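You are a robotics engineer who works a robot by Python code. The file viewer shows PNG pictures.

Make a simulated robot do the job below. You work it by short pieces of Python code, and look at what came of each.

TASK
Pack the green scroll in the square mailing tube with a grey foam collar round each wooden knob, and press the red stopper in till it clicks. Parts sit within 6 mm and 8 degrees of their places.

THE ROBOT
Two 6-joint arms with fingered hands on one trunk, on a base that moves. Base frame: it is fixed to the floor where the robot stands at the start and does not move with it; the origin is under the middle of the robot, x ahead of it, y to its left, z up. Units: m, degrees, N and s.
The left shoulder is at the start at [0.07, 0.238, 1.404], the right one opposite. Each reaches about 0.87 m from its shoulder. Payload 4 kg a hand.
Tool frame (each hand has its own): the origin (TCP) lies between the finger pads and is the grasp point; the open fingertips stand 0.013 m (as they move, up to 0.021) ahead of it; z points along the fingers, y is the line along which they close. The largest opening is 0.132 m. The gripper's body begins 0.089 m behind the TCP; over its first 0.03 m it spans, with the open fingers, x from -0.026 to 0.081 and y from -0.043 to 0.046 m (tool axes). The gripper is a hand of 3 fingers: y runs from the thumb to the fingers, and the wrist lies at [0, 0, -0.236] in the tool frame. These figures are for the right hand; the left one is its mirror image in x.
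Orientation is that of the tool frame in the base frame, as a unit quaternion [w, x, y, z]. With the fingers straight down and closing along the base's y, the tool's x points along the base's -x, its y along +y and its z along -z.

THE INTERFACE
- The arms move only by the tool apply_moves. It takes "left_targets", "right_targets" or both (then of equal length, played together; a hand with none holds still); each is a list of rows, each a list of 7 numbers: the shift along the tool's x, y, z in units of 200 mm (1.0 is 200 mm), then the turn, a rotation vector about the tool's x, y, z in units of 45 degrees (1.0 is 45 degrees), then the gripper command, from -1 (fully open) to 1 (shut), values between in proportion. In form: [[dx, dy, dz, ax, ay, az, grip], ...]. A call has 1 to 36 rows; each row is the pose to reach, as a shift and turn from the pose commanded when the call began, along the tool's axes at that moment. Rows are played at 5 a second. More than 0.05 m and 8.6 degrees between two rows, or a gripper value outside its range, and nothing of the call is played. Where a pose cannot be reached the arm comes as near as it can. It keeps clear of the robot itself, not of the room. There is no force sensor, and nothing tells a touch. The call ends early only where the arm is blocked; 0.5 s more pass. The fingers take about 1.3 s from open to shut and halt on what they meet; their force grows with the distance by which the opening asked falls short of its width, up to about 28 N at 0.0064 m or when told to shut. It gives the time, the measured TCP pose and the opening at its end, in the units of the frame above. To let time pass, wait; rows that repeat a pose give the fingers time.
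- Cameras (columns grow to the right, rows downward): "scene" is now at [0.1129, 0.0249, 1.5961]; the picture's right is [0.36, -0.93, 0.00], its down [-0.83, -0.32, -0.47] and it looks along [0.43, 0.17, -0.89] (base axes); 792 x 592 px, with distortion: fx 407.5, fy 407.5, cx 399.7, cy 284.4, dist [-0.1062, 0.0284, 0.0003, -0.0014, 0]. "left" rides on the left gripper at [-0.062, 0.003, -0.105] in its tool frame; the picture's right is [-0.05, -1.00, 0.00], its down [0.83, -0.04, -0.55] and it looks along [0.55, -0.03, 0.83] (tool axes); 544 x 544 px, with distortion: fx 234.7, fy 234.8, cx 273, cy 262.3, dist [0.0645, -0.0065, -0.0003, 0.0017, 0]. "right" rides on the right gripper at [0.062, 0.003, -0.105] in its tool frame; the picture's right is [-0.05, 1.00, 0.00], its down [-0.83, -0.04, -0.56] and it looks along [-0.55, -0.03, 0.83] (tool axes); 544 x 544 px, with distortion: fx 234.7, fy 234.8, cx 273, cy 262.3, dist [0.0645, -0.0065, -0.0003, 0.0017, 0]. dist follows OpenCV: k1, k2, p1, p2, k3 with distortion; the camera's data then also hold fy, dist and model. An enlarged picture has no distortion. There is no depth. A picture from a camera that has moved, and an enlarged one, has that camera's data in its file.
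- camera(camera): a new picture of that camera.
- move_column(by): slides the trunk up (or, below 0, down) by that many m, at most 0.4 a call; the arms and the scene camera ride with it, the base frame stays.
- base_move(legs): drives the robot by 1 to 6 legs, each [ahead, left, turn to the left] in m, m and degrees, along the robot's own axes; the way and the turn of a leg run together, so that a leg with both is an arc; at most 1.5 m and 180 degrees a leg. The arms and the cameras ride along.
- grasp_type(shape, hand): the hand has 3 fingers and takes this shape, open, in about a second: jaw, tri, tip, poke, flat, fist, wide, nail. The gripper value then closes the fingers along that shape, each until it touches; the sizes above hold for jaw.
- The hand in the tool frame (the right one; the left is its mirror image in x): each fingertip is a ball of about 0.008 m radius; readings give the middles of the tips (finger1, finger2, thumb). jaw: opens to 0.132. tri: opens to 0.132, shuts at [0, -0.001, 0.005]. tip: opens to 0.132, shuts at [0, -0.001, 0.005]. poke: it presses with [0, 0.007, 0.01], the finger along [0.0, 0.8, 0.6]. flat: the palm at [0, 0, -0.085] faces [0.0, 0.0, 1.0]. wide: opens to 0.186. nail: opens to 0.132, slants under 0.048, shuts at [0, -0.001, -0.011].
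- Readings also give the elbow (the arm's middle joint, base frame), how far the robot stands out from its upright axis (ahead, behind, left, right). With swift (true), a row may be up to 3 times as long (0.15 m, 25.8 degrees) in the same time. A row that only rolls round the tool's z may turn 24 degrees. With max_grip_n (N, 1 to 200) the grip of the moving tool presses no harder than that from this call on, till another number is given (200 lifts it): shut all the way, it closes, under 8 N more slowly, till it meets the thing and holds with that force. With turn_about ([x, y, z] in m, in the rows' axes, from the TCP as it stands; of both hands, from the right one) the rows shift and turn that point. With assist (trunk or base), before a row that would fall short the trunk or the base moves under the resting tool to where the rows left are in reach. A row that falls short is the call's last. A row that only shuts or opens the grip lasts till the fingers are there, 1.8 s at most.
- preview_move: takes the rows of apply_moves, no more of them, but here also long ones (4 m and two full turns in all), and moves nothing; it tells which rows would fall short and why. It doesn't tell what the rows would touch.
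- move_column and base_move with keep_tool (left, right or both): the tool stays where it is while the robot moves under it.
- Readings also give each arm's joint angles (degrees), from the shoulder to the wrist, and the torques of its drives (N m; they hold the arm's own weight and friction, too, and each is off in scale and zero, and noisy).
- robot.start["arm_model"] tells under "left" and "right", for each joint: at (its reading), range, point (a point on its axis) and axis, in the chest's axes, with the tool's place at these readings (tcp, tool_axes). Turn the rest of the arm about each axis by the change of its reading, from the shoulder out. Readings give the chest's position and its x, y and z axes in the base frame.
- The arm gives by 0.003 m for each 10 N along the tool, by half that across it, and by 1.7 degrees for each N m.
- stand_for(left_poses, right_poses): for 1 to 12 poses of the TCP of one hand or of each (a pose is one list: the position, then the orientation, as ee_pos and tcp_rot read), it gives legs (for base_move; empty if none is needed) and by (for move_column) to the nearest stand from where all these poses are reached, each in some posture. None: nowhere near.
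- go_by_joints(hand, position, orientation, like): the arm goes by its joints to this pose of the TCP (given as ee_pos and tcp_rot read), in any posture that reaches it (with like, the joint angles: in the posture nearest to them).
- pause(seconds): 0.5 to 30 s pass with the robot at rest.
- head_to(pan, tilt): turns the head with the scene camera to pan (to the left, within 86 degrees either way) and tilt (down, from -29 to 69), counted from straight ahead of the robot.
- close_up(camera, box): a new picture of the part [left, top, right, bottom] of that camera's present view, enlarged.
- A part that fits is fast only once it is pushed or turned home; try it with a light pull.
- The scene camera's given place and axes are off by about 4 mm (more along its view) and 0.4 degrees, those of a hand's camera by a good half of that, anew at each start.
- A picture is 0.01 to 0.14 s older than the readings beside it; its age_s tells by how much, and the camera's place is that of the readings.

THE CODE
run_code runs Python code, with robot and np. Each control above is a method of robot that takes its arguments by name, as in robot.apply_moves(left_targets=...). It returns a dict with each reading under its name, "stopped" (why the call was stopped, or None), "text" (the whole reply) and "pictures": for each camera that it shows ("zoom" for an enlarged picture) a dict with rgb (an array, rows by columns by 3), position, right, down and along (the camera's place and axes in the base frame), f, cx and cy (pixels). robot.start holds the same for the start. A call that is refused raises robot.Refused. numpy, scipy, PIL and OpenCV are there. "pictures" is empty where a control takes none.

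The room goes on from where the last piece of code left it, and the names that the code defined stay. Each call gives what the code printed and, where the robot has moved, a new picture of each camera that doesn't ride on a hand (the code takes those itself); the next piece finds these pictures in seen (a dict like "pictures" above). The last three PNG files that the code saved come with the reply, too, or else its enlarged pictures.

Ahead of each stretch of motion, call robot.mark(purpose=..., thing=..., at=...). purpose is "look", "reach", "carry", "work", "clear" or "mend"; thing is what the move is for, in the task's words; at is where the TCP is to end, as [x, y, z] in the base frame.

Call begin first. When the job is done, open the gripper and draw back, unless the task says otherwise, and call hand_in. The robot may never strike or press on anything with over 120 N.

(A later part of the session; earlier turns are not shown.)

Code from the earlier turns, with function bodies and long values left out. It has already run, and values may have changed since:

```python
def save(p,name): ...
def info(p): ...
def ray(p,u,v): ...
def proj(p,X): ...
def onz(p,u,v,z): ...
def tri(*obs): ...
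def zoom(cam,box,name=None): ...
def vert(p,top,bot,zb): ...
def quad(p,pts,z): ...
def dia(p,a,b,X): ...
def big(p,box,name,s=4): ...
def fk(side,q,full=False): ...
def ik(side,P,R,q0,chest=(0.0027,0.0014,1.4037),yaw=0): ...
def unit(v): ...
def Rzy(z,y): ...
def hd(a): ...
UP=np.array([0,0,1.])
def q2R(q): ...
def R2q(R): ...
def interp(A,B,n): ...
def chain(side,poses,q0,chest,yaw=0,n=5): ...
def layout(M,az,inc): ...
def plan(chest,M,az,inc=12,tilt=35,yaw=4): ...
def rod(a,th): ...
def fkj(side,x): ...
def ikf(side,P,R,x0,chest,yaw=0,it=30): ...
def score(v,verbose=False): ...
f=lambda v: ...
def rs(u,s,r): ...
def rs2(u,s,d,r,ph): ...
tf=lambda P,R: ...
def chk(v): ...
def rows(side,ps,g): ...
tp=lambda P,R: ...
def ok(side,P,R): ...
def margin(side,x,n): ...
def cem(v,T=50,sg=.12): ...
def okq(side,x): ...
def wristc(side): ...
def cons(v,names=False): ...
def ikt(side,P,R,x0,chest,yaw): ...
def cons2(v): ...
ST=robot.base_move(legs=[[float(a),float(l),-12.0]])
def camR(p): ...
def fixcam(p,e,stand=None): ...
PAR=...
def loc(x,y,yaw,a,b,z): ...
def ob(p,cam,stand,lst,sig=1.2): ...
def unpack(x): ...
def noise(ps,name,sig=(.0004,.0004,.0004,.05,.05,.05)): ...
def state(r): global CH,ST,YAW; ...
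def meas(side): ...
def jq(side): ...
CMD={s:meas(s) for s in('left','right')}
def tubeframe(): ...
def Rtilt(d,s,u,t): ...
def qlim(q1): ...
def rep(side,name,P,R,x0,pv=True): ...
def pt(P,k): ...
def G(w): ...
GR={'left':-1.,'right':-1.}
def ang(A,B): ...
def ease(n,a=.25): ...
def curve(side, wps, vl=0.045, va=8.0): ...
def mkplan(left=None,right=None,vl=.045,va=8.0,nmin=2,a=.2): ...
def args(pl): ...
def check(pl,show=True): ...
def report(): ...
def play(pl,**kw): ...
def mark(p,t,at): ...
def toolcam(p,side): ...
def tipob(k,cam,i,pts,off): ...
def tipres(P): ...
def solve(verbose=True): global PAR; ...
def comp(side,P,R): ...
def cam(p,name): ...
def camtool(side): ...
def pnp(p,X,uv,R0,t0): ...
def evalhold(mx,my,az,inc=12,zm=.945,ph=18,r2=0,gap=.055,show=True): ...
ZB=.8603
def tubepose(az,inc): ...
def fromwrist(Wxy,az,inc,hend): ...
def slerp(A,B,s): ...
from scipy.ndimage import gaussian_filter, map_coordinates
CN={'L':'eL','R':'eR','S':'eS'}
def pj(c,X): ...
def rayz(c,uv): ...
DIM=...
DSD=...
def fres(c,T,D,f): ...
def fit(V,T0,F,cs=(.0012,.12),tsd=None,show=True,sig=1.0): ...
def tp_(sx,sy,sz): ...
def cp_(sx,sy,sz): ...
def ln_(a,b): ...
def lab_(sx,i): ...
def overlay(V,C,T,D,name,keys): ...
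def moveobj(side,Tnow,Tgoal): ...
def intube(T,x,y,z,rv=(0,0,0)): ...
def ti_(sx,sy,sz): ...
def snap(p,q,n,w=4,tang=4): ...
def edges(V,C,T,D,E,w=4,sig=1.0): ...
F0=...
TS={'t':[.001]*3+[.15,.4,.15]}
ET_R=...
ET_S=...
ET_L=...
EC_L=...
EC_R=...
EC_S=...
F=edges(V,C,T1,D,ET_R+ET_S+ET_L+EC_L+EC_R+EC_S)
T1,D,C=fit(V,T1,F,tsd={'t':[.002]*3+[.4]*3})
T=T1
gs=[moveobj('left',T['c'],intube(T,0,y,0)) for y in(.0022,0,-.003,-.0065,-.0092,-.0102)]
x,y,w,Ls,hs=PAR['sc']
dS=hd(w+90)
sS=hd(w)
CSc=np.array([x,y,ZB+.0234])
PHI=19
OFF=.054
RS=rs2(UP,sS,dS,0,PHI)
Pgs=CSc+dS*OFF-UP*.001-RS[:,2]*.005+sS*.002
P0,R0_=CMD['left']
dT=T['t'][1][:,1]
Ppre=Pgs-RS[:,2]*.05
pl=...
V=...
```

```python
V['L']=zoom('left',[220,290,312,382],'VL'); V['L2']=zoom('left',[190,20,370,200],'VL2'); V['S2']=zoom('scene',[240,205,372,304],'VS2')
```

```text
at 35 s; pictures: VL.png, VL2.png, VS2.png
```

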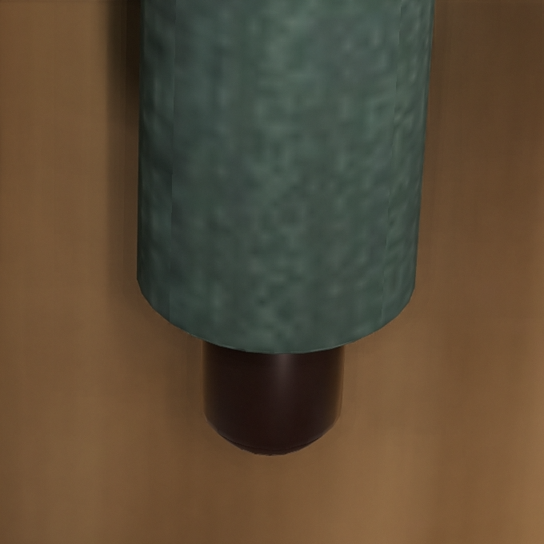

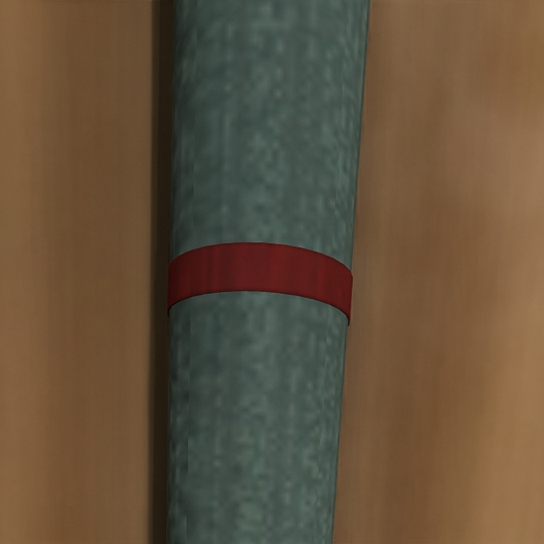

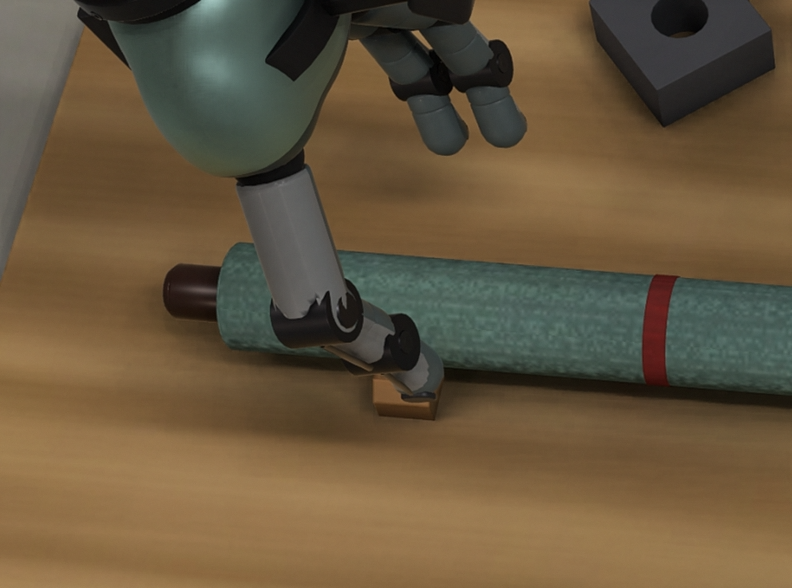

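```python
DIM.update(CH=.003,CR=.0021,LK=.024);DSD.update(CH=.0005,CR=.0004)
RB_=lambda D:D['RB']; RK_=lambda D:D['RK']
Tk={'k':(CSc-dS*.1752,np.stack([sS,dS,UP],1))}
tipF=lambda D:(0,D['RK']-D['CR']); tipB=lambda D:(D['LS'],D['RK']-D['CR']); shF=lambda D:(D['LK'],D['RB']); shB=lambda D:(D['LS']-D['LK'],D['RB']); chB=lambda D:(D['LS']-D['CH'],D['RK']); chF=lambda D:(D['CH'],D['RK'])
F0=[('ci','S','k',tipF,(307.5,459)),('ci','S2','k',tipB,(163.5,291)),('ci','L','k',shB,(275,353)),('ci','S2','k',shB,(217,297)),('ci','S','k',shF,(241,455)),('ci','L','k',chB,(272,455),2),
 ('cy','L','k',RB_,(137,270)),('cy','L','k',RB_,(416,275)),('cy','L','k',RK_,(203,370)),('cy','L','k',RK_,(343,370)),('cy','L2','k',RB_,(174,50)),('cy','L2','k',RB_,(367,50)),
 ('cy','S','k',RB_,(200,398)),('cy','S','k',RB_,(200,506)),('cy','S','k',RK_,(270,429.5)),('cy','S','k',RK_,(270,486)),('cy','S2','k',RK_,(200,265)),('cy','S2','k',RK_,(200,319))]
Tk,D,C=fit(V,Tk,F0,tsd={'k':[.003]*3+[.1,1,1]})
E=[(k,'k','cy',RB_,a,b,n,(1,-1)) for k,a,b,n in(('L',.26,.315,4),('L2',.12,.16,3),('L2',.19,.22,2),('S',.03,.06,3),('S2',.13,.16,3),('S2',.19,.23,3))]+[(k,'k','cy',RK_,a,b,n,(1,-1)) for k,a,b,n in(('S',.006,.018,3),('S2',.334,.344,2),('L',.341,.345,2))]+[('L','k','ci',shB,30,150,5)]
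F=edges(V,C,Tk,D,E,w=3)+F0[:2]+F0[3:6]
Tk,D,C=fit(V,Tk,F,tsd={'k':[.003]*3+[.1,1,1]}); P,R=Tk['k']; print(P,R[:,1],P+R[:,1]*D['LS']/2,CSc)
for uv in((255,242),(255,292)): print('band',R.T@(onz(C['L2'],*uv,P[2]+D['RB']+.0003)-P))
```

```text
rms 0.57 bad []
{'RB': 18.38, 'RK': 9.48, 'LS': 350.86, 'LK': 23.55, 'CH': 2.38, 'CR': 2.21} {'L': array([-0.19,  0.4 ,  0.29,  0.04,  0.01, -0.05]), 'S': array([ 0.23,  0.04,  0.3 , -0.  ,  0.03,  0.05])}
rms 0.87 bad [('S2', 'k', (np.float64(704.8), np.float64(384.2)), [-2.8]), ('S2', 'k', (np.float64(562.9), np.float64(372.3)), [-2.9])]
{'RB': 18.71, 'RK': 9.58, 'LS': 351.45, 'LK': 23.65, 'CH': 2.05, 'CR': 2.21} {'L': array([-0.05,  0.13, -0.93,  0.04,  0.01, -0.05]), 'S': array([-0.01,  0.36,  0.5 , -0.05, -0.01,  0.07])}
[0.4956 0.2422 0.8858] [-0.0709  0.9975  0.0001] [0.4831 0.4175 0.8859] [0.4849 0.4182 0.8837]
band [0.0016 0.1737 0.019 ]
band [0.0012 0.1818 0.019 ]
at 35 s; pictures: none, as the robot has not moved
```

```python
DIM.update(RB=.0186,RK=.0095,LS=.3514,LK=.0237,CH=.0022,CR=.0022);DSD.update(RB=.0002,RK=.0002,LS=.001,LK=.0004,CH=.0003,CR=.0003)
P,R=Tk['k']; dS=unit(R[:,1]*[1,1,0]); sS=np.cross(dS,UP); CSc=P+R[:,1]*DIM['LS']/2; CSc[2]=.8853
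RS=rs2(UP,sS,dS,0,PHI); Pgs=CSc+dS*OFF-UP*.001-RS[:,2]*.005+sS*.002
P_=Pgs-np.array([-.0025,-.001,.001])
pl=mkplan(left=[(P_,RS,GR['left'])],vl=.014,nmin=5); n=len(pl['left'])
pl['right']=[(CMD['right'][0],CMD['right'][1],1.)]*n
mark('reach','green scroll',Pgs); play(pl,max_grip_n=15)
Lp=robot.camera(camera='left')['pictures']['left']; save(Lp,'L.png'); V={'R':zoom('right',[185,10,340,165],'VR')}
print(ST['right_fingertips'])
```

```text
left at [0.4819 0.4727 0.8901] err mm [-1.8 -1.4  2.1] deg [-0.24  0.14 -0.22] w 0.0784 q [  4.4  26.9  88.9  45.2 -88.2  15.6]
right at [0.5288 0.1564 0.9398] err mm [-0.9  1.1 -1.2] deg [-0.19  0.15  0.09] w 0.0515 q [ 42.   -8.7  36.6  41.8 -85.5 -10.9]
t 36.9 chest [-0.0343  0.2506  1.4045] stopped None
["left joints allow a turn about the tool's z of: [180.0, -150.0]", "right joints allow a turn about the tool's z of: [180.0, -160.0]"]
[[0.0122, 0.0316, 0.0057], [-0.0122, 0.0315, 0.0049], [0.0003, -0.0364, 0.0042]]
at 37 s; pictures: scene, L.png, VR.png
```

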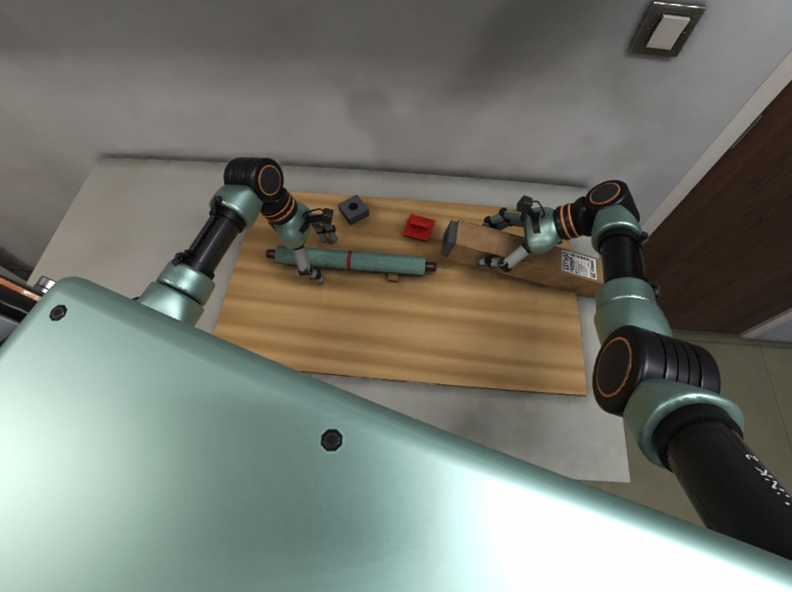

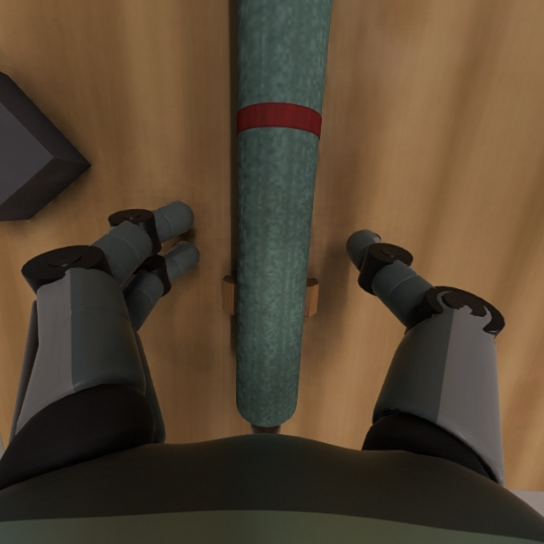

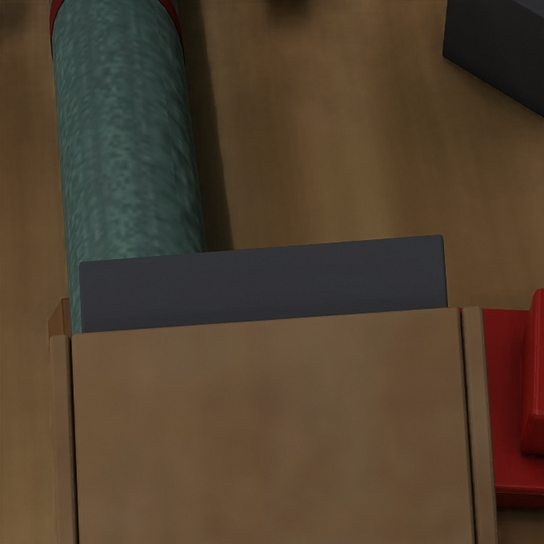

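```python
P_=CMD['left'][0]-UP*.001
mark('reach','green scroll',P_); play({'left':[(P_,RS,G(.055)),(P_,RS,1.)]},max_grip_n=22)
print(ST['left_fingertips'])
Lp0=robot.camera(camera='left')['pictures']['left']
pl=mkplan(left=[(P_+UP*.025+dS*.006,RS,1.)],vl=.011,nmin=3)
mark('carry','green scroll',pl['left'][-1][0]); play(pl)
Lp=robot.camera(camera='left')['pictures']['left']; save(Lp,'L.png')
V={'S':zoom('scene',[385,190,517,289],'VS'),'S2':zoom('scene',[240,205,372,304],'VS2')}
```

```text
left at [0.4817 0.4735 0.8881] err mm [-2.  -0.6  1.1] deg [-0.24  0.14 -0.22] w 0.0326 q [  4.4  26.7  88.7  45.1 -88.   15.5]
right at [0.5289 0.1563 0.9398] err mm [-0.8  1.  -1.2] deg [-0.34  0.15  0.09] w 0.0517 q [ 42.   -8.7  36.6  41.8 -85.5 -10.9]
t 39.2 chest [-0.0342  0.2507  1.4044] stopped None
["left joints allow a turn about the tool's z of: [180.0, -150.0]"]
[[-0.0124, 0.0237, 0.0054], [0.0123, 0.021, 0.0043], [-0.0002, -0.0257, 0.0041]]
left at [0.4821 0.4786 0.9137] err mm [-1.2 -1.5  1.7] deg [-0.06  0.16 -0.15] w 0.0321 q [  4.3  29.6  92.5  47.8 -90.6  18.2]
right at [0.5289 0.1565 0.9397] err mm [-0.8  1.2 -1.3] deg [-0.15  0.26  0.23] w 0.0517 q [ 41.9  -8.7  36.6  41.8 -85.5 -10.9]
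t 40.3 chest [-0.0341  0.2508  1.4045] stopped None
["left joints allow a turn about the tool's z of: [190.0, -150.0]"]
at 40 s; pictures: scene, L.png, VS.png, VS2.png
```

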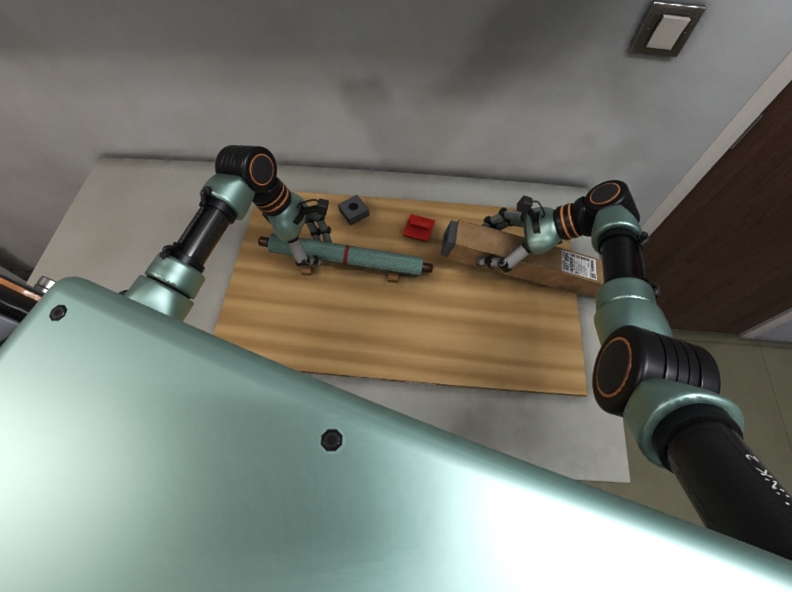

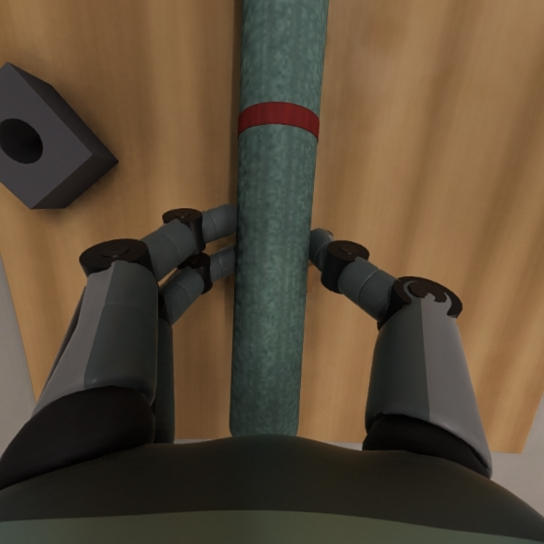

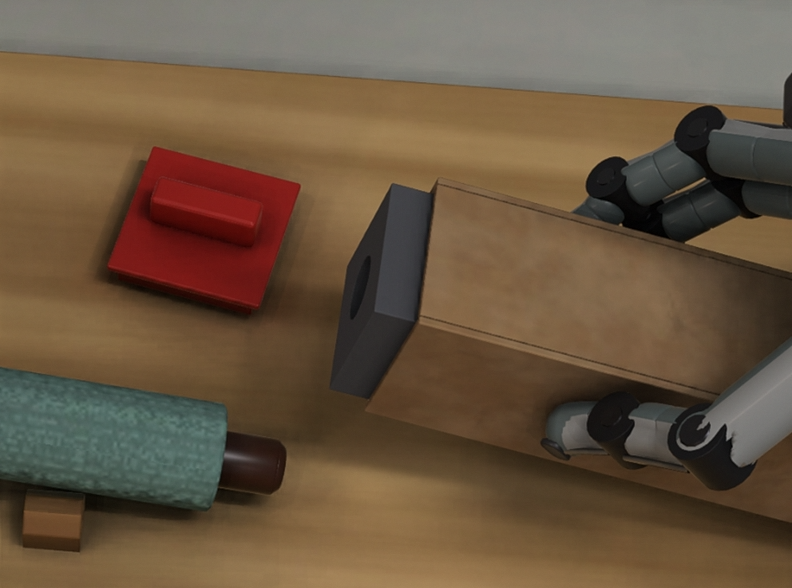

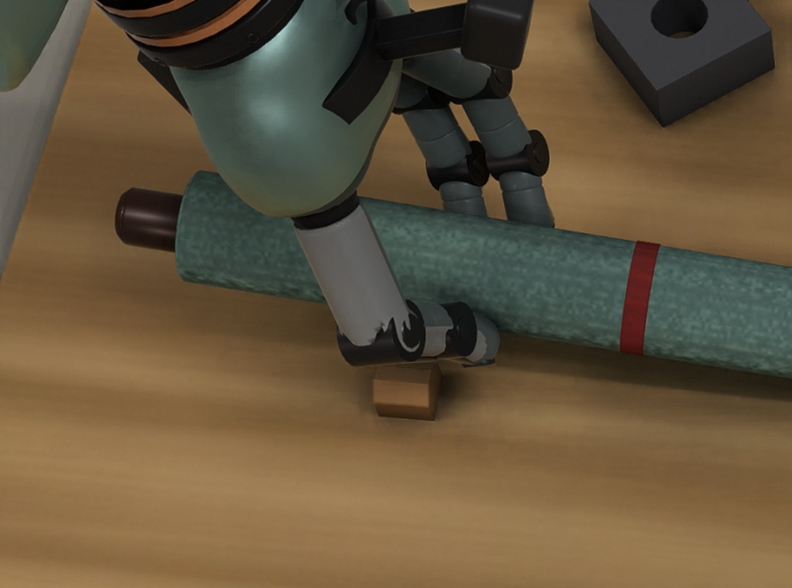

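```python
V['L']=zoom('left',[190,0,370,180]); V['L2']=zoom('left',[180,270,360,450]); V['R']=zoom('right',[170,0,335,165],'VR')
F0=[('ci','S','k',tipF,(286,468)),('ci','S2','k',tipB,(115,215)),('ci','S2','k',shB,(177,225)),('ci','S','k',shF,(224,455)),
 ('cy','S','k',RB_,(200,399)),('cy','S','k',RB_,(190,508)),('cy','S','k',RK_,(255,436)),('cy','S','k',RK_,(250,492)),('cy','S2','k',RK_,(155,191)),('cy','S2','k',RK_,(150,247)),('cy','S2','k',RB_,(750,260)),('cy','S2','k',RB_,(750,372))]
V['L0']=dict(Lp); V['L0'].pop('dist')
def und(p,u,v): o,r=ray(p,u,v); z=r@p['along']; return (p['f']*(r@p['right'])/z+p['cx'],p['f']*(r@p['down'])/z+p['cy'])
F0+=[('cy','L0','k',RB_,und(Lp,*uv),.7) for uv in((243,20),(327,20),(231,400),(300,400))]
T0={'k':(Tk['k'][0]+np.array([0,.006,.01]),Tk['k'][1])}
T2,D,C=fit(V,T0,F0,tsd={'k':[.02]*3+[5,.1,5]},show=False)
E=[(k,'k','cy',RB_,a,b,n,(1,-1)) for k,a,b,n in(('L',.11,.16,4),('L2',.27,.31,4),('S',.03,.06,3),('S2',.13,.16,3))]+[(k,'k','cy',RK_,a,b,n,(1,-1)) for k,a,b,n in(('S',.006,.018,3),('S2',.334,.344,2))]
F=edges(V,C,T2,D,E,w=5)+F0[:4]
T2,D,C=fit(V,T2,F,tsd={'k':[.02]*3+[5,.1,5]}); P,R=T2['k']; d=R[:,1]; print(P,'az',np.degrees(np.arctan2(d[1],d[0])),'inc',np.degrees(np.arcsin(d[2])))
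print('axis at front rest',P+d*.085)
Pm,Rm=meas('left'); print('tip in tool',Rm.T@(P-Pm),Rm.T@d); print(ST['left_fingertips'],ST['left_joint torques'])
```

```text
rms 1.08 bad [('S2', 'k', (np.float64(765.3), np.float64(369.4)), [-4.2]), ('S2', 'k', (np.float64(678.8), np.float64(355.8)), [-3.9])]
{'RB': 18.81, 'RK': 9.66, 'LS': 351.67, 'LK': 23.49, 'CR': 2.21} {'L': array([ 0.08,  0.05, -0.39,  0.03,  0.01, -0.03]), 'S': array([-0.05,  0.11,  0.38, -0.02, -0.01,  0.04])}
[0.4953 0.2506 0.8798] az 93.52173931170167 inc 7.989591621954058
axis at front rest [0.4901 0.3346 0.8916]
tip in tool [-0.2048 -0.0023  0.1066] [ 0.8906  0.0064 -0.4547]
[[-0.0124, 0.0237, 0.0054], [0.0123, 0.021, 0.0043], [0.0003, -0.0252, 0.0035]] [9.58, 7.42, 1.04, 5.09, 0.64, 0.01, -0.03]
at 40 s; pictures: VR.png
```

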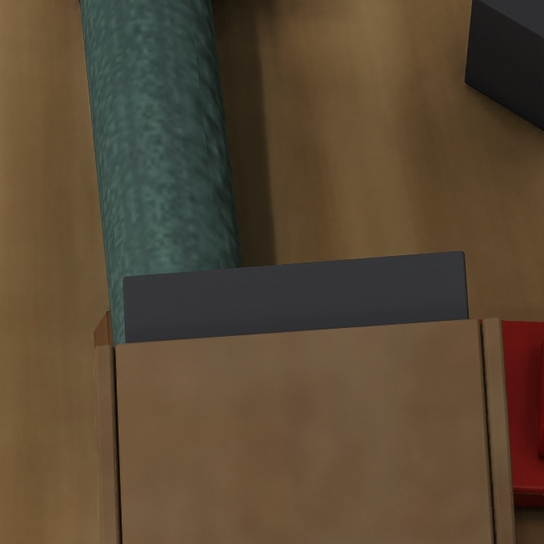

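```python
pl=mkplan(left=[(P_+UP*.0005,RS,1.)],vl=.010,nmin=3)
mark('mend','green scroll',P_); 
pl['left'].append((P_+UP*.0005,RS,G(.062)))
play(pl)
Lp=robot.camera(camera='left')['pictures']['left']; save(Lp,'L.png')
V={'S':zoom('scene',[385,190,517,289],'VS'),'S2':zoom('scene',[240,205,372,304],'VS2'),'L':zoom('left',[190,0,370,180]),'L2':zoom('left',[180,270,360,450])}
```

```text
left at [0.4822 0.472  0.8882] err mm [-1.5 -2.1  0.7] deg [-0.15  0.06 -0.21] w 0.0617 q [  4.7  26.7  88.6  45.  -88.2  15.5]
right at [0.5288 0.1564 0.9397] err mm [-0.9  1.1 -1.3] deg [-0.15  0.26  0.23] w 0.0517 q [ 42.   -8.7  36.5  41.8 -85.5 -10.9]
t 42.0 chest [-0.0343  0.2506  1.4045] stopped None
["left joints allow a turn about the tool's z of: [180.0, -150.0]"]
at 42 s; pictures: scene, L.png, VS.png, VS2.png
```

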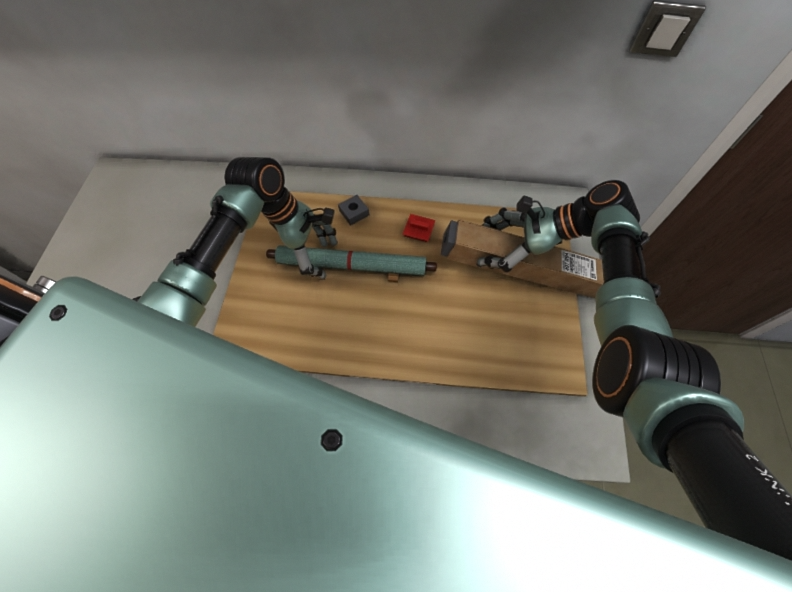

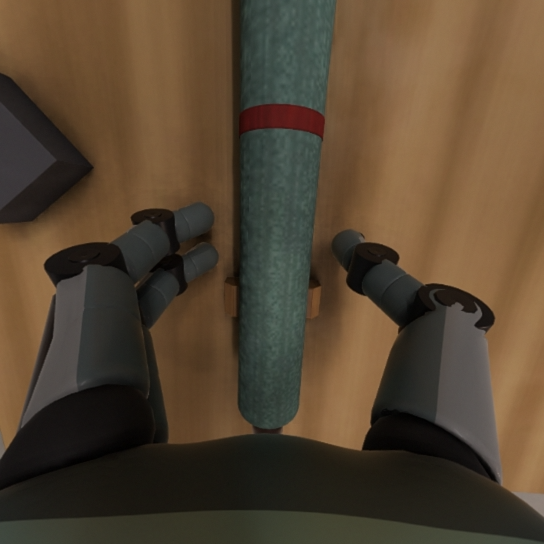

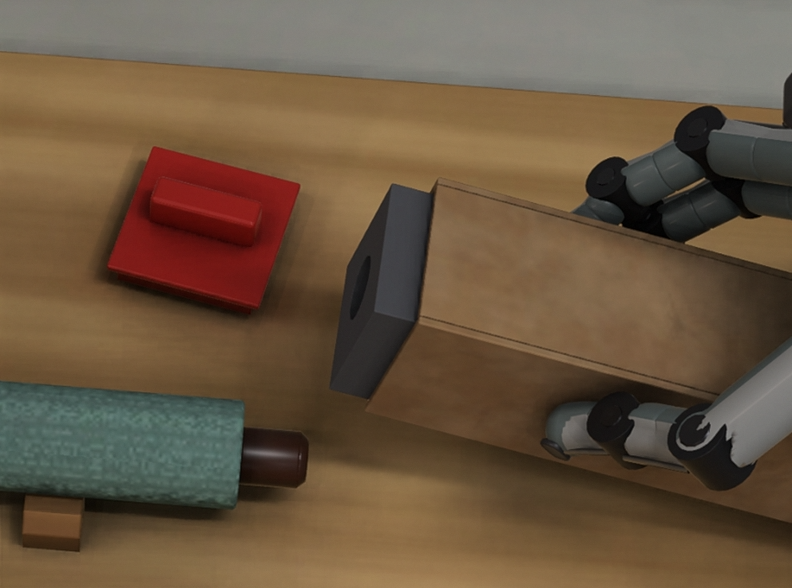

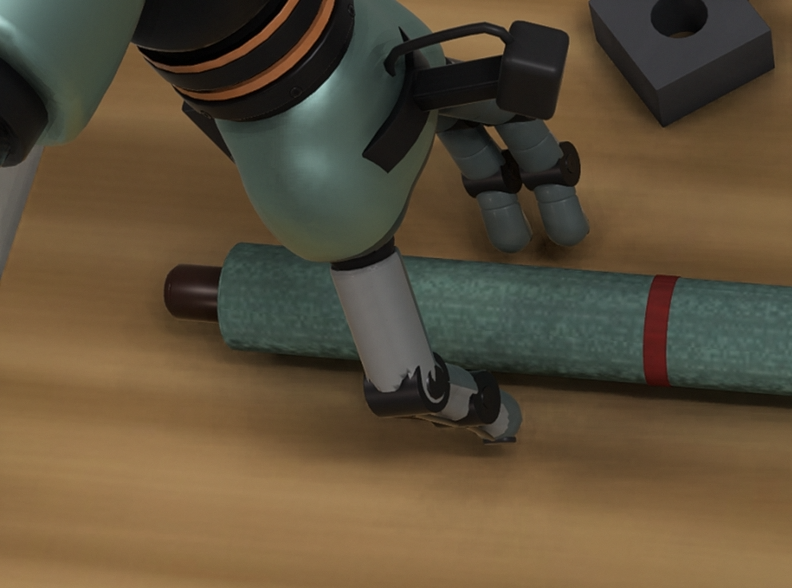

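```python
PHI=14; OFF=.008
RS=rs2(UP,sS,dS,0,PHI); Pgs=CSc+dS*OFF-RS[:,2]*.0045+sS*.002; P_=Pgs-np.array([-.0015,-.0015,.001])
pl=mkplan(left=[(P_,RS,GR['left'])],vl=.016,nmin=4); pl['left'].append((P_,RS,1.))
mark('mend','green scroll',Pgs); play(pl,max_grip_n=200); print(ST['left_fingertips'])
pl=mkplan(left=[(P_+UP*.025+dS*.008,RS,1.)],vl=.011,nmin=3)
mark('carry','green scroll',pl['left'][-1][0]); play(pl); print(ST['left_fingertips'])
Lp=robot.camera(camera='left')['pictures']['left']; save(Lp,'L.png')
V={'S':zoom('scene',[385,190,517,289],'VS'),'S2':zoom('scene',[240,205,372,304],'VS2'),'L':zoom('left',[190,0,370,180]),'L2':zoom('left',[180,270,360,450])}
```

```text
left at [0.4842 0.4279 0.8899] err mm [-1.8 -0.3  1.2] deg [-0.23 -0.1  -0.13] w 0.0342 q [  7.2  16.7  90.8  30.3 -93.6  17.5]
right at [0.5287 0.1562 0.9398] err mm [-1.   0.9 -1.2] deg [-0.19  0.15  0.09] w 0.0517 q [ 41.9  -8.7  36.6  41.8 -85.5 -10.9]
t 45.1 chest [-0.0344  0.2504  1.4045] stopped None
["left joints allow a turn about the tool's z of: [190.0, -150.0]"]
[[-0.0112, 0.0242, 0.0052], [0.0121, 0.0233, 0.005], [0.0, -0.0247, 0.0031]]
left at [0.4846 0.4353 0.9153] err mm [-0.8 -0.9  1.6] deg [-0.05 -0.26 -0.19] w 0.034 q [  7.3  19.2  94.8  33.  -96.9  19.7]
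right at [0.5288 0.1563 0.9397] err mm [-0.9  1.  -1.3] deg [-0.15  0.26  0.23] w 0.0517 q [ 41.9  -8.7  36.7  41.8 -85.5 -10.9]
t 46.1 chest [-0.0341  0.2505  1.4045] stopped None
["left joints allow a turn about the tool's z of: [190.0, -150.0]"]
[[-0.0112, 0.0242, 0.0052], [0.0121, 0.0233, 0.005], [0.0, -0.0247, 0.0031]]
at 46 s; pictures: scene, L.png, VS.png, VS2.png
```

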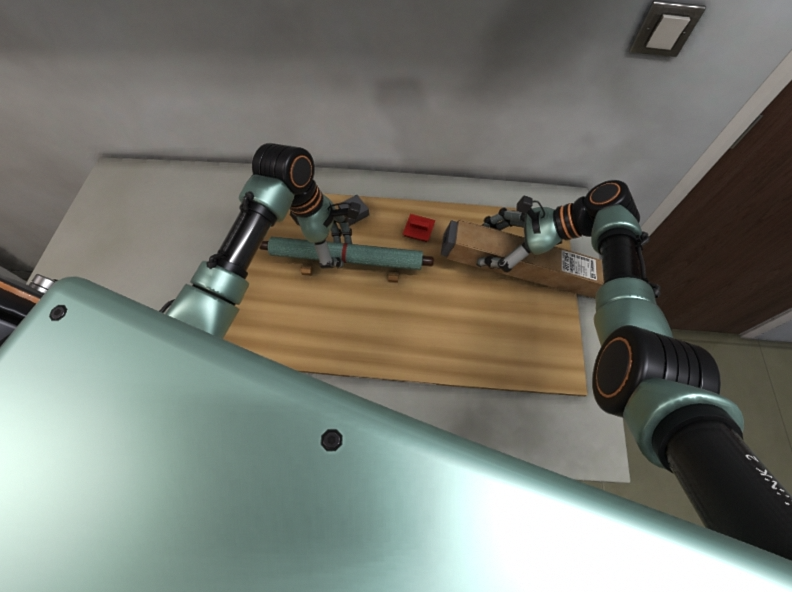

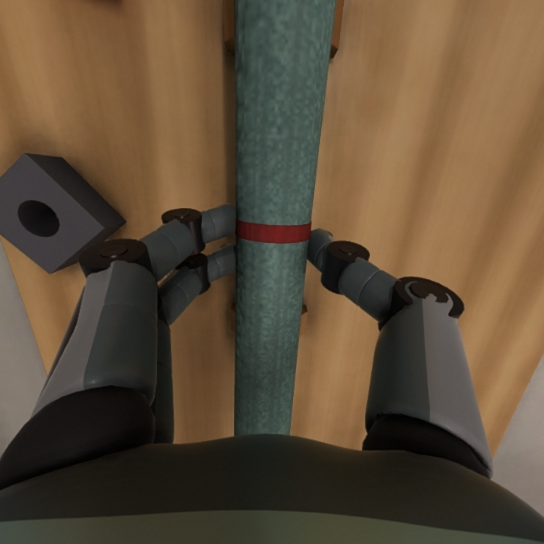

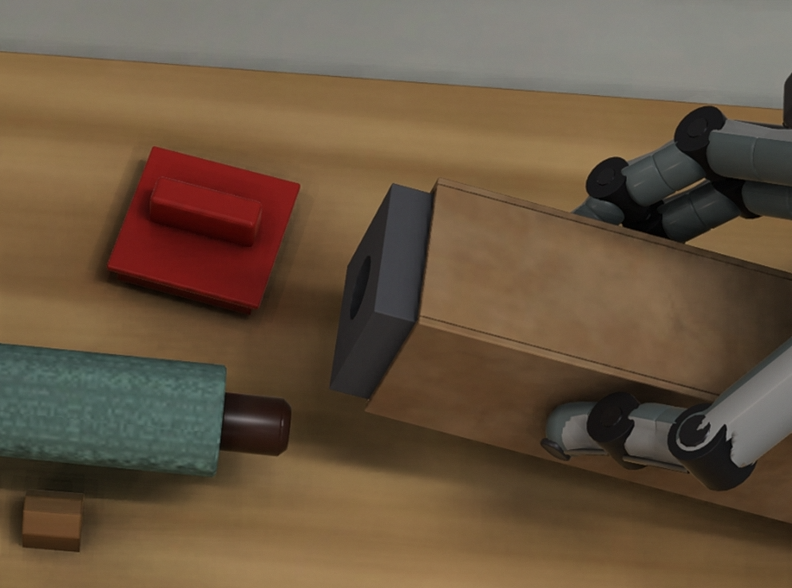

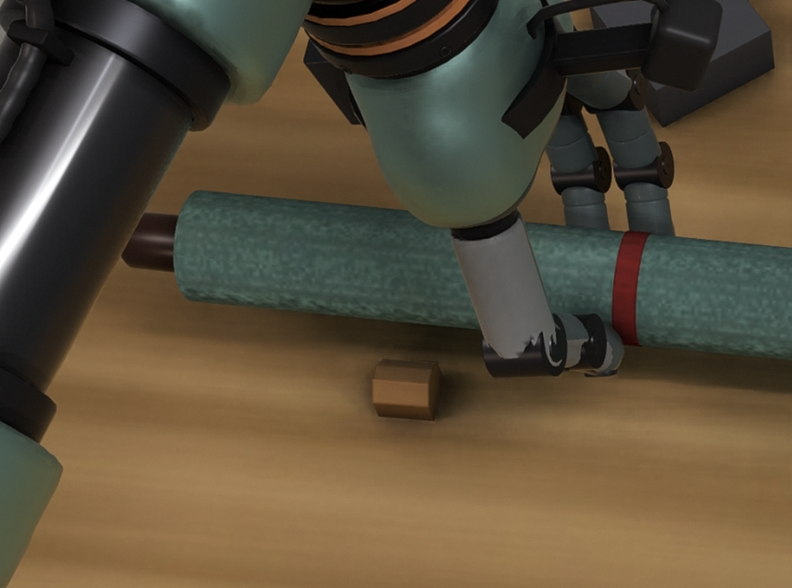

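```python
F0=[('ci','S','k',tipF,(291,427)),('ci','S2','k',shB,(174,245)),('ci','S','k',shF,(224,420)),('cy','S','k',RB_,(200,364)),('cy','S','k',RB_,(190,475)),('cy','S','k',RK_,(255,395)),('cy','S','k',RK_,(250,453)),('cy','S2','k',RB_,(250,194)),('cy','S2','k',RB_,(250,305))]
V['L0']=dict(Lp); V['L0'].pop('dist')
F0+=[('cy','L0','k',RB_,und(Lp,*uv),.7) for uv in((236,80),(328,80),(235,400),(294,400))]
T2,D,C=fit(V,{'k':(Tk['k'][0]+np.array([0,.008,.025]),Tk['k'][1])},F0,tsd={'k':[.02]*3+[5,.1,5]},show=False)
E=[(k,'k','cy',RB_,a,b,n,(1,-1)) for k,a,b,n in(('L',.10,.14,4),('L2',.25,.29,4),('S',.03,.07,3),('S2',.26,.31,3))]+[(k,'k','cy',RK_,a,b,n,(1,-1)) for k,a,b,n in(('S',.006,.018,3),)]
F=edges(V,C,T2,D,E,w=5)+F0[:3]
T2,D,C=fit(V,T2,F,tsd={'k':[.02]*3+[5,.1,5]}); P,R=T2['k']; d=R[:,1]; print(P,'az',np.degrees(np.arctan2(d[1],d[0])),'inc',np.degrees(np.arcsin(d[2])))
def unroll(Tk_,Rref):   # the scroll is round: take its roll from the reference frame
    d=Tk_[1][:,1]; x=unit(Rref[:,0]-d*(d@Rref[:,0])); return Tk_[0],np.stack([x,d,np.cross(x,d)],1)
Tn=unroll(T2['k'],Tk['k'][1])
for r2 in(-4,0,4):
    for y in(.04,-.10,-.115):
        P_,R_=moveobj('left',Tn,intube(T,0,y,-.0007,(0,-r2,0))); rep('left',f'r2 {r2} y {y}',P_,R_,[25,10,85,20,-105,10],False)
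```

```text
rms 0.83 bad [('S2', 'k', (np.float64(386.2), np.float64(320.0)), [2.5]), ('S2', 'k', (np.float64(242.1), np.float64(300.1)), [-2.8])]
{'RB': 18.65, 'RK': 9.62, 'LS': 351.98, 'LK': 23.51} {'L': array([-0.05,  0.18, -0.59,  0.02,  0.01, -0.02]), 'S': array([-0.02,  0.33,  0.51, -0.05, -0.  ,  0.03])}
[0.4947 0.2492 0.907 ] az 93.55831438758719 inc 1.21203232382402
r2 -4 y 0.04 [0.532 0.441 0.995] [  24.6   13.8   88.    18.7 -115.9   14.5] err 0.0000 q2m 24.8 
r2 -4 y -0.1 [0.531 0.304 0.967] [  28.1   -6.7   78.8   -1.2 -110.    15.9] err 0.0000 q2m 5.3 
r2 -4 y -0.115 [0.531 0.289 0.964] [  28.6   -8.6   77.1   -2.8 -108.9   16.4] err 0.0000 q2m 3.7 
r2 0 y 0.04 [0.532 0.441 0.995] [  21.9   14.2   92.3   18.6 -113.4   14.3] err 0.0000 q2m 24.3 
r2 0 y -0.1 [0.531 0.304 0.967] [  25.2   -7.6   83.3   -3.3 -107.9   14.2] err 0.0000 q2m 3.5 
r2 0 y -0.115 [0.53  0.289 0.965] [  25.7   -9.6   81.6   -5.1 -106.8   14.7] err 0.0000 q2m 1.7 
r2 4 y 0.04 [0.532 0.441 0.995] [  19.1   14.7   96.3   18.5 -110.7   14.1] err 0.0001 q2m 24.1 
r2 4 y -0.1 [0.53  0.304 0.968] [  22.3   -8.6   87.4   -5.3 -105.4   12.5] err 0.0000 q2m 1.6 
r2 4 y -0.115 [0.53  0.289 0.965] [  22.8  -10.6   85.8   -7.2 -104.2   12.8] err 0.0000 q2m -0.3
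at 46 s; pictures: none, as the robot has not moved
```

```python
P_,R_=moveobj('left',Tn,intube(T,0,.04,-.0007,(0,-1.5,0)))
pl=mkplan(left=[(P_,R_,1.)],vl=.022,va=4,nmin=5,a=.3)
if check(pl,False):
    mark('carry','green scroll',P_); play(pl)
    V={'R':zoom('right',[180,0,345,165],'VR'),'R2':zoom('right',[215,0,307,92],'VR2'),'S':zoom('scene',[385,190,517,289],'VS'),'S2':zoom('scene',[215,165,347,264]),'L':zoom('left',[190,0,370,180]),'L2':zoom('left',[180,270,360,450]),'S3':zoom('scene',[500,215,632,314])}
```

```text
left rows 6 min q2 margin 24.1 max|q6| 112 min q4 94 max err 0.1 min z 0.919
['every row is in reach']
left at [0.5308 0.4403 0.9975] err mm [-1.  -0.6  2.3] deg [-0.15  0.06 -0.09] w 0.034 q [  20.5   14.3   95.2   18.7 -113.1   14.5]
right at [0.5289 0.1561 0.9398] err mm [-0.8  0.8 -1.2] deg [-0.19  0.06 -0.13] w 0.0517 q [ 41.8  -8.7  36.9  41.7 -85.6 -10.8]
t 47.8 chest [-0.0332  0.2502  1.4047] stopped None
["left joints allow a turn about the tool's z of: [180.0, -150.0]"]
at 48 s; pictures: scene, VR.png, VR2.png, VS.png
```

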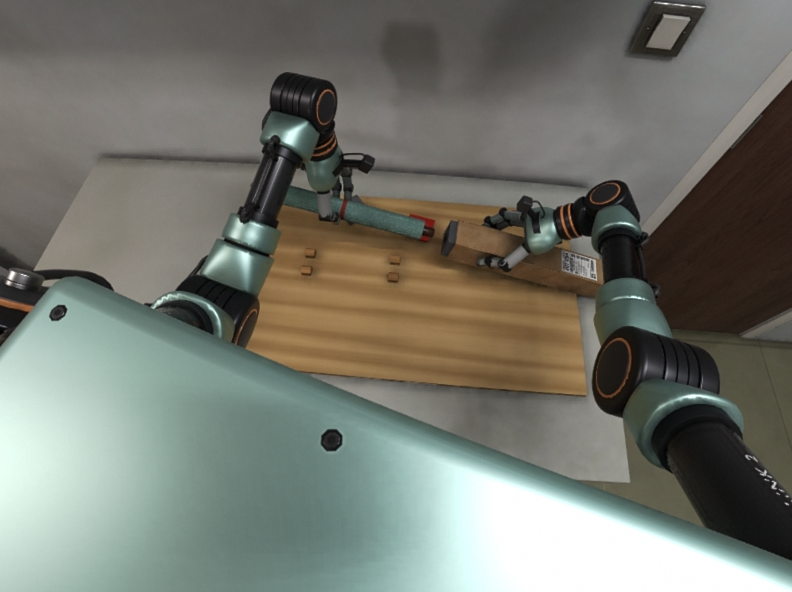

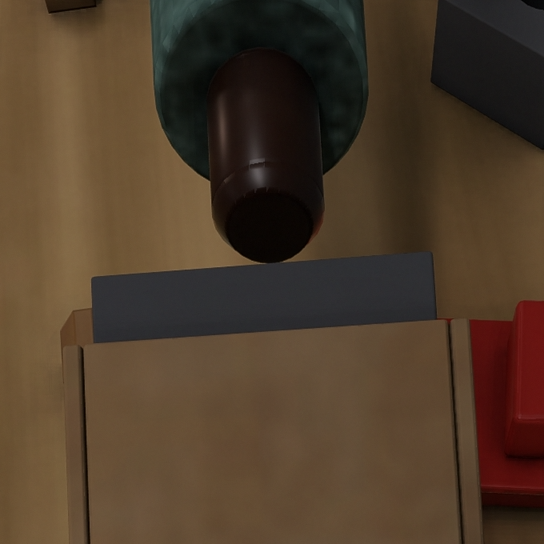

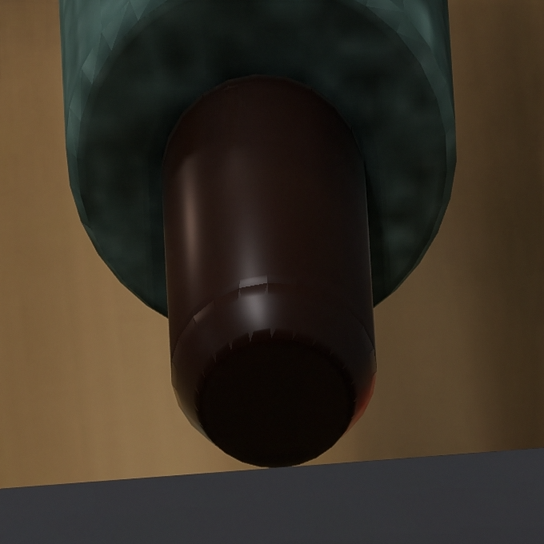

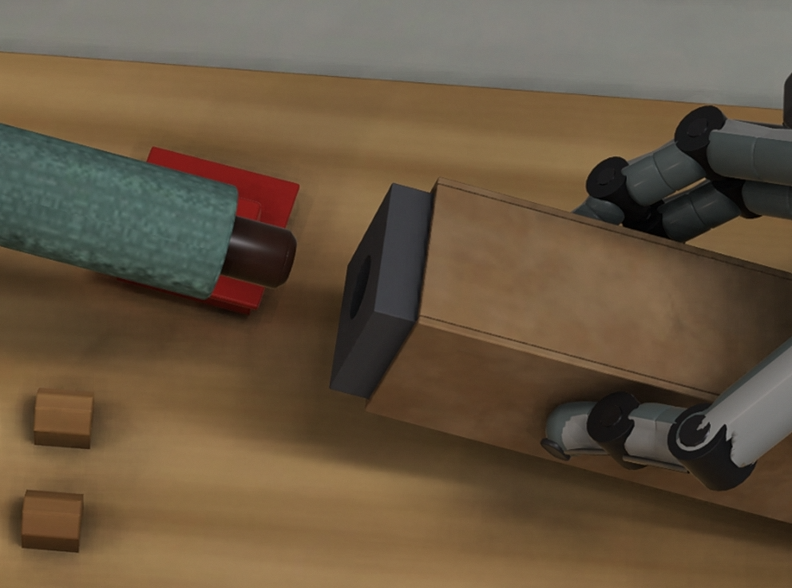

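```python
DIM.update(CH=.003); DSD.update(CH=.0006)
F0=[('pt','R','t',tp_(-1,0,1),(62,346),2),('pt','R','t',tp_(1,0,1),(469,319),2),('pt','R','c',cp_(-1,1,1),(91,277),2),('pt','R','c',cp_(1,1,1),(433,252),2),
 ('pt','S','t',tp_(1,0,1),(438,179),2),('pt','S','t',tp_(-1,0,1),(419,322),2),('pt','S','t',tp_(-1,0,-1),(365,411),2),('pt','S','c',cp_(1,1,1),(393,184),2),('pt','S','c',cp_(-1,1,1),(374,313),2),('pt','S','c',cp_(-1,1,-1),(330,388),2),
 ('ci','S','k',tipF,(296,253),2),('ci','S','k',shF,(233,225),2),('cy','S','k',RB_,(60,138),2),('cy','S','k',RB_,(40,256),2),('cy','S','k',RK_,(265,223),2),('cy','S','k',RK_,(250,282),2),
 ('ci','R2','k',tipF,(277,467),2),('ci','R2','k',tipF,(197,405),3),('ci','R2','k',tipF,(354,400),3),('ci','R2','k',tipF,(270,336),3),('cy','R2','k',RK_,(168,330),2),('cy','R2','k',RK_,(374,325),2),('cy','R2','k',RB_,(63,100),2),('cy','R2','k',RB_,(453,90),2)]
T0={'t':T['t'],'c':intube(T,0,-.0105,-.001),'k':intube(T,0,.04,0)}
TS={'t':[.002]*3+[.3,.4,.3],'c':[.002]*3+[.5,.5,1.5],'k':[.01]*3+[1,.1,1]}
T3,D,C=fit(V,T0,F0,tsd=TS,show=False)
ET_S3=[('S3','t','ln',tp_(-1,0,-1),tp_(-1,1,-1),.4,.8,5),('S3','t','ln',tp_(1,0,1),tp_(1,1,1),.62,.78,3)]
ECm=[('R','c','ln',cp_(1,1,1),cp_(-1,1,1),.08,.35,3),('R','c','ln',cp_(1,1,1),cp_(-1,1,1),.65,.92,3),('R','c','ln',cp_(1,0,1),cp_(1,1,1),.65,.92,2),('R','c','ln',cp_(-1,0,1),cp_(-1,1,1),.65,.92,2),
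 ('S','c','ln',cp_(1,0,1),cp_(1,1,1),.6,.9,2),('S','c','ln',cp_(1,1,1),cp_(1,1,-1),.15,.85,4),('S','c','ln',cp_(1,1,-1),cp_(-1,1,-1),.15,.85,4),('S','c','ln',cp_(-1,0,-1),cp_(-1,1,-1),.6,.9,2),('S','c','ln',cp_(1,1,1),cp_(-1,1,1),.15,.85,3)]
EK=[('S','k','cy',RB_,.03,.09,5,(1,-1)),('S','k','cy',RK_,.006,.018,3,(1,-1)),('R2','k','cy',RK_,.005,.011,2,(1,-1)),('R2','k','cy',RB_,.028,.04,3,(1,-1)),('R2','k','ci',tipF,235,305,4),('L','k','cy',RB_,.10,.14,4,(1,-1)),('L2','k','cy',RB_,.25,.29,4,(1,-1)),('S2','k','cy',RB_,.25,.28,3,(1,-1))]
for w_ in(6,3):
    F=edges(V,C,T3,D,ET_R+ET_S+ET_S3+ECm+EK,w=w_)+F0[10:12]+F0[17:20]
    T3,D,C=fit(V,T3,F,tsd=TS,show=w_==3)
P,R=T3['c']; print('knob tip from hole centre',np.round(T3['t'][1].T@(T3['k'][0]-P-R[:,1]*.024)*1000,2))
overlay(V,C,T3,D,'o1',['R','S'])
```

```text
Traceback (most recent call last):
  File "code65", line 15, in <module>
    F=edges(V,C,T3,D,ET_R+ET_S+ET_S3+ECm+EK,w=w_)+F0[10:12]+F0[17:20]
      ~~~~~^^^^^^^^^^^^^^^^^^^^^^^^^^^^^^^^^^^^^^
  File "code53", line 19, in edges
    k,o,kind=e[:3]; P,R=T[o]; c=C[k]
                                ~^^^
KeyError: 'L'
at 48 s; pictures: none, as the robot has not moved
```

```python
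def allC(V,C): return {k:C[k] if k in C else fixcam(V[k],PAR[CN[k[0]]]) for k in V}
for w_ in(9,3):
    F=edges(V,allC(V,C),T3,D,ET_R+ET_S+ET_S3+ECm+EK[:5],w=min(w_,5))+edges(V,allC(V,C),T3,D,EK[5:],w=w_)+F0[10:12]+F0[17:20]
    T3,D,C=fit(V,T3,F,tsd=TS,show=w_==3)
from collections import Counter; print(Counter((f[1],f[2]) for f in F))
P,R=T3['c']; print('knob tip from hole centre',np.round(T3['t'][1].T@(T3['k'][0]-P-R[:,1]*.024)*1000,2))
overlay(V,C,T3,D,'o1',['R']);overlay(V,C,T3,D,'o2',['S'])
```

```text
rms 0.41 bad []
{'TW': 56.95, 'CS': 50.08, 'CT': 24.0, 'RB': 18.9, 'RK': 9.88, 'LK': 23.52, 'CR': 2.35} {'L': array([-0.25,  0.51, -2.95,  0.03,  0.02, -0.07]), 'R': array([-0.29, -0.16,  1.1 , -0.09, -0.03, -0.  ]), 'S': array([ 0.32,  0.18,  0.63, -0.02,  0.01,  0.08])}
tube [0.527  0.2199 0.9476] az 89.26 inc 11.29 roll -0.27
c in tube frame (side,out,up mm; deg) [ -0.12 -10.43  -0.85   0.03  -0.18   0.17] +- [0.14 0.23 0.19 0.32 0.37 0.28]
k in tube frame (side,out,up mm; deg) [ 0.38 38.51  2.11  0.13  0.06  0.29] +- [0.22 0.27 0.33 0.2  0.22 0.16]
Counter({('S', 'k'): 18, ('S', 't'): 16, ('S', 'c'): 15, ('R2', 'k'): 15, ('R', 't'): 11, ('R', 'c'): 10, ('S3', 't'): 8, ('L', 'k'): 8, ('L2', 'k'): 8, ('S2', 'k'): 6})
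knob tip from hole centre [ 0.57 24.94  2.95]
at 48 s; pictures: o1.png, o2.png
```

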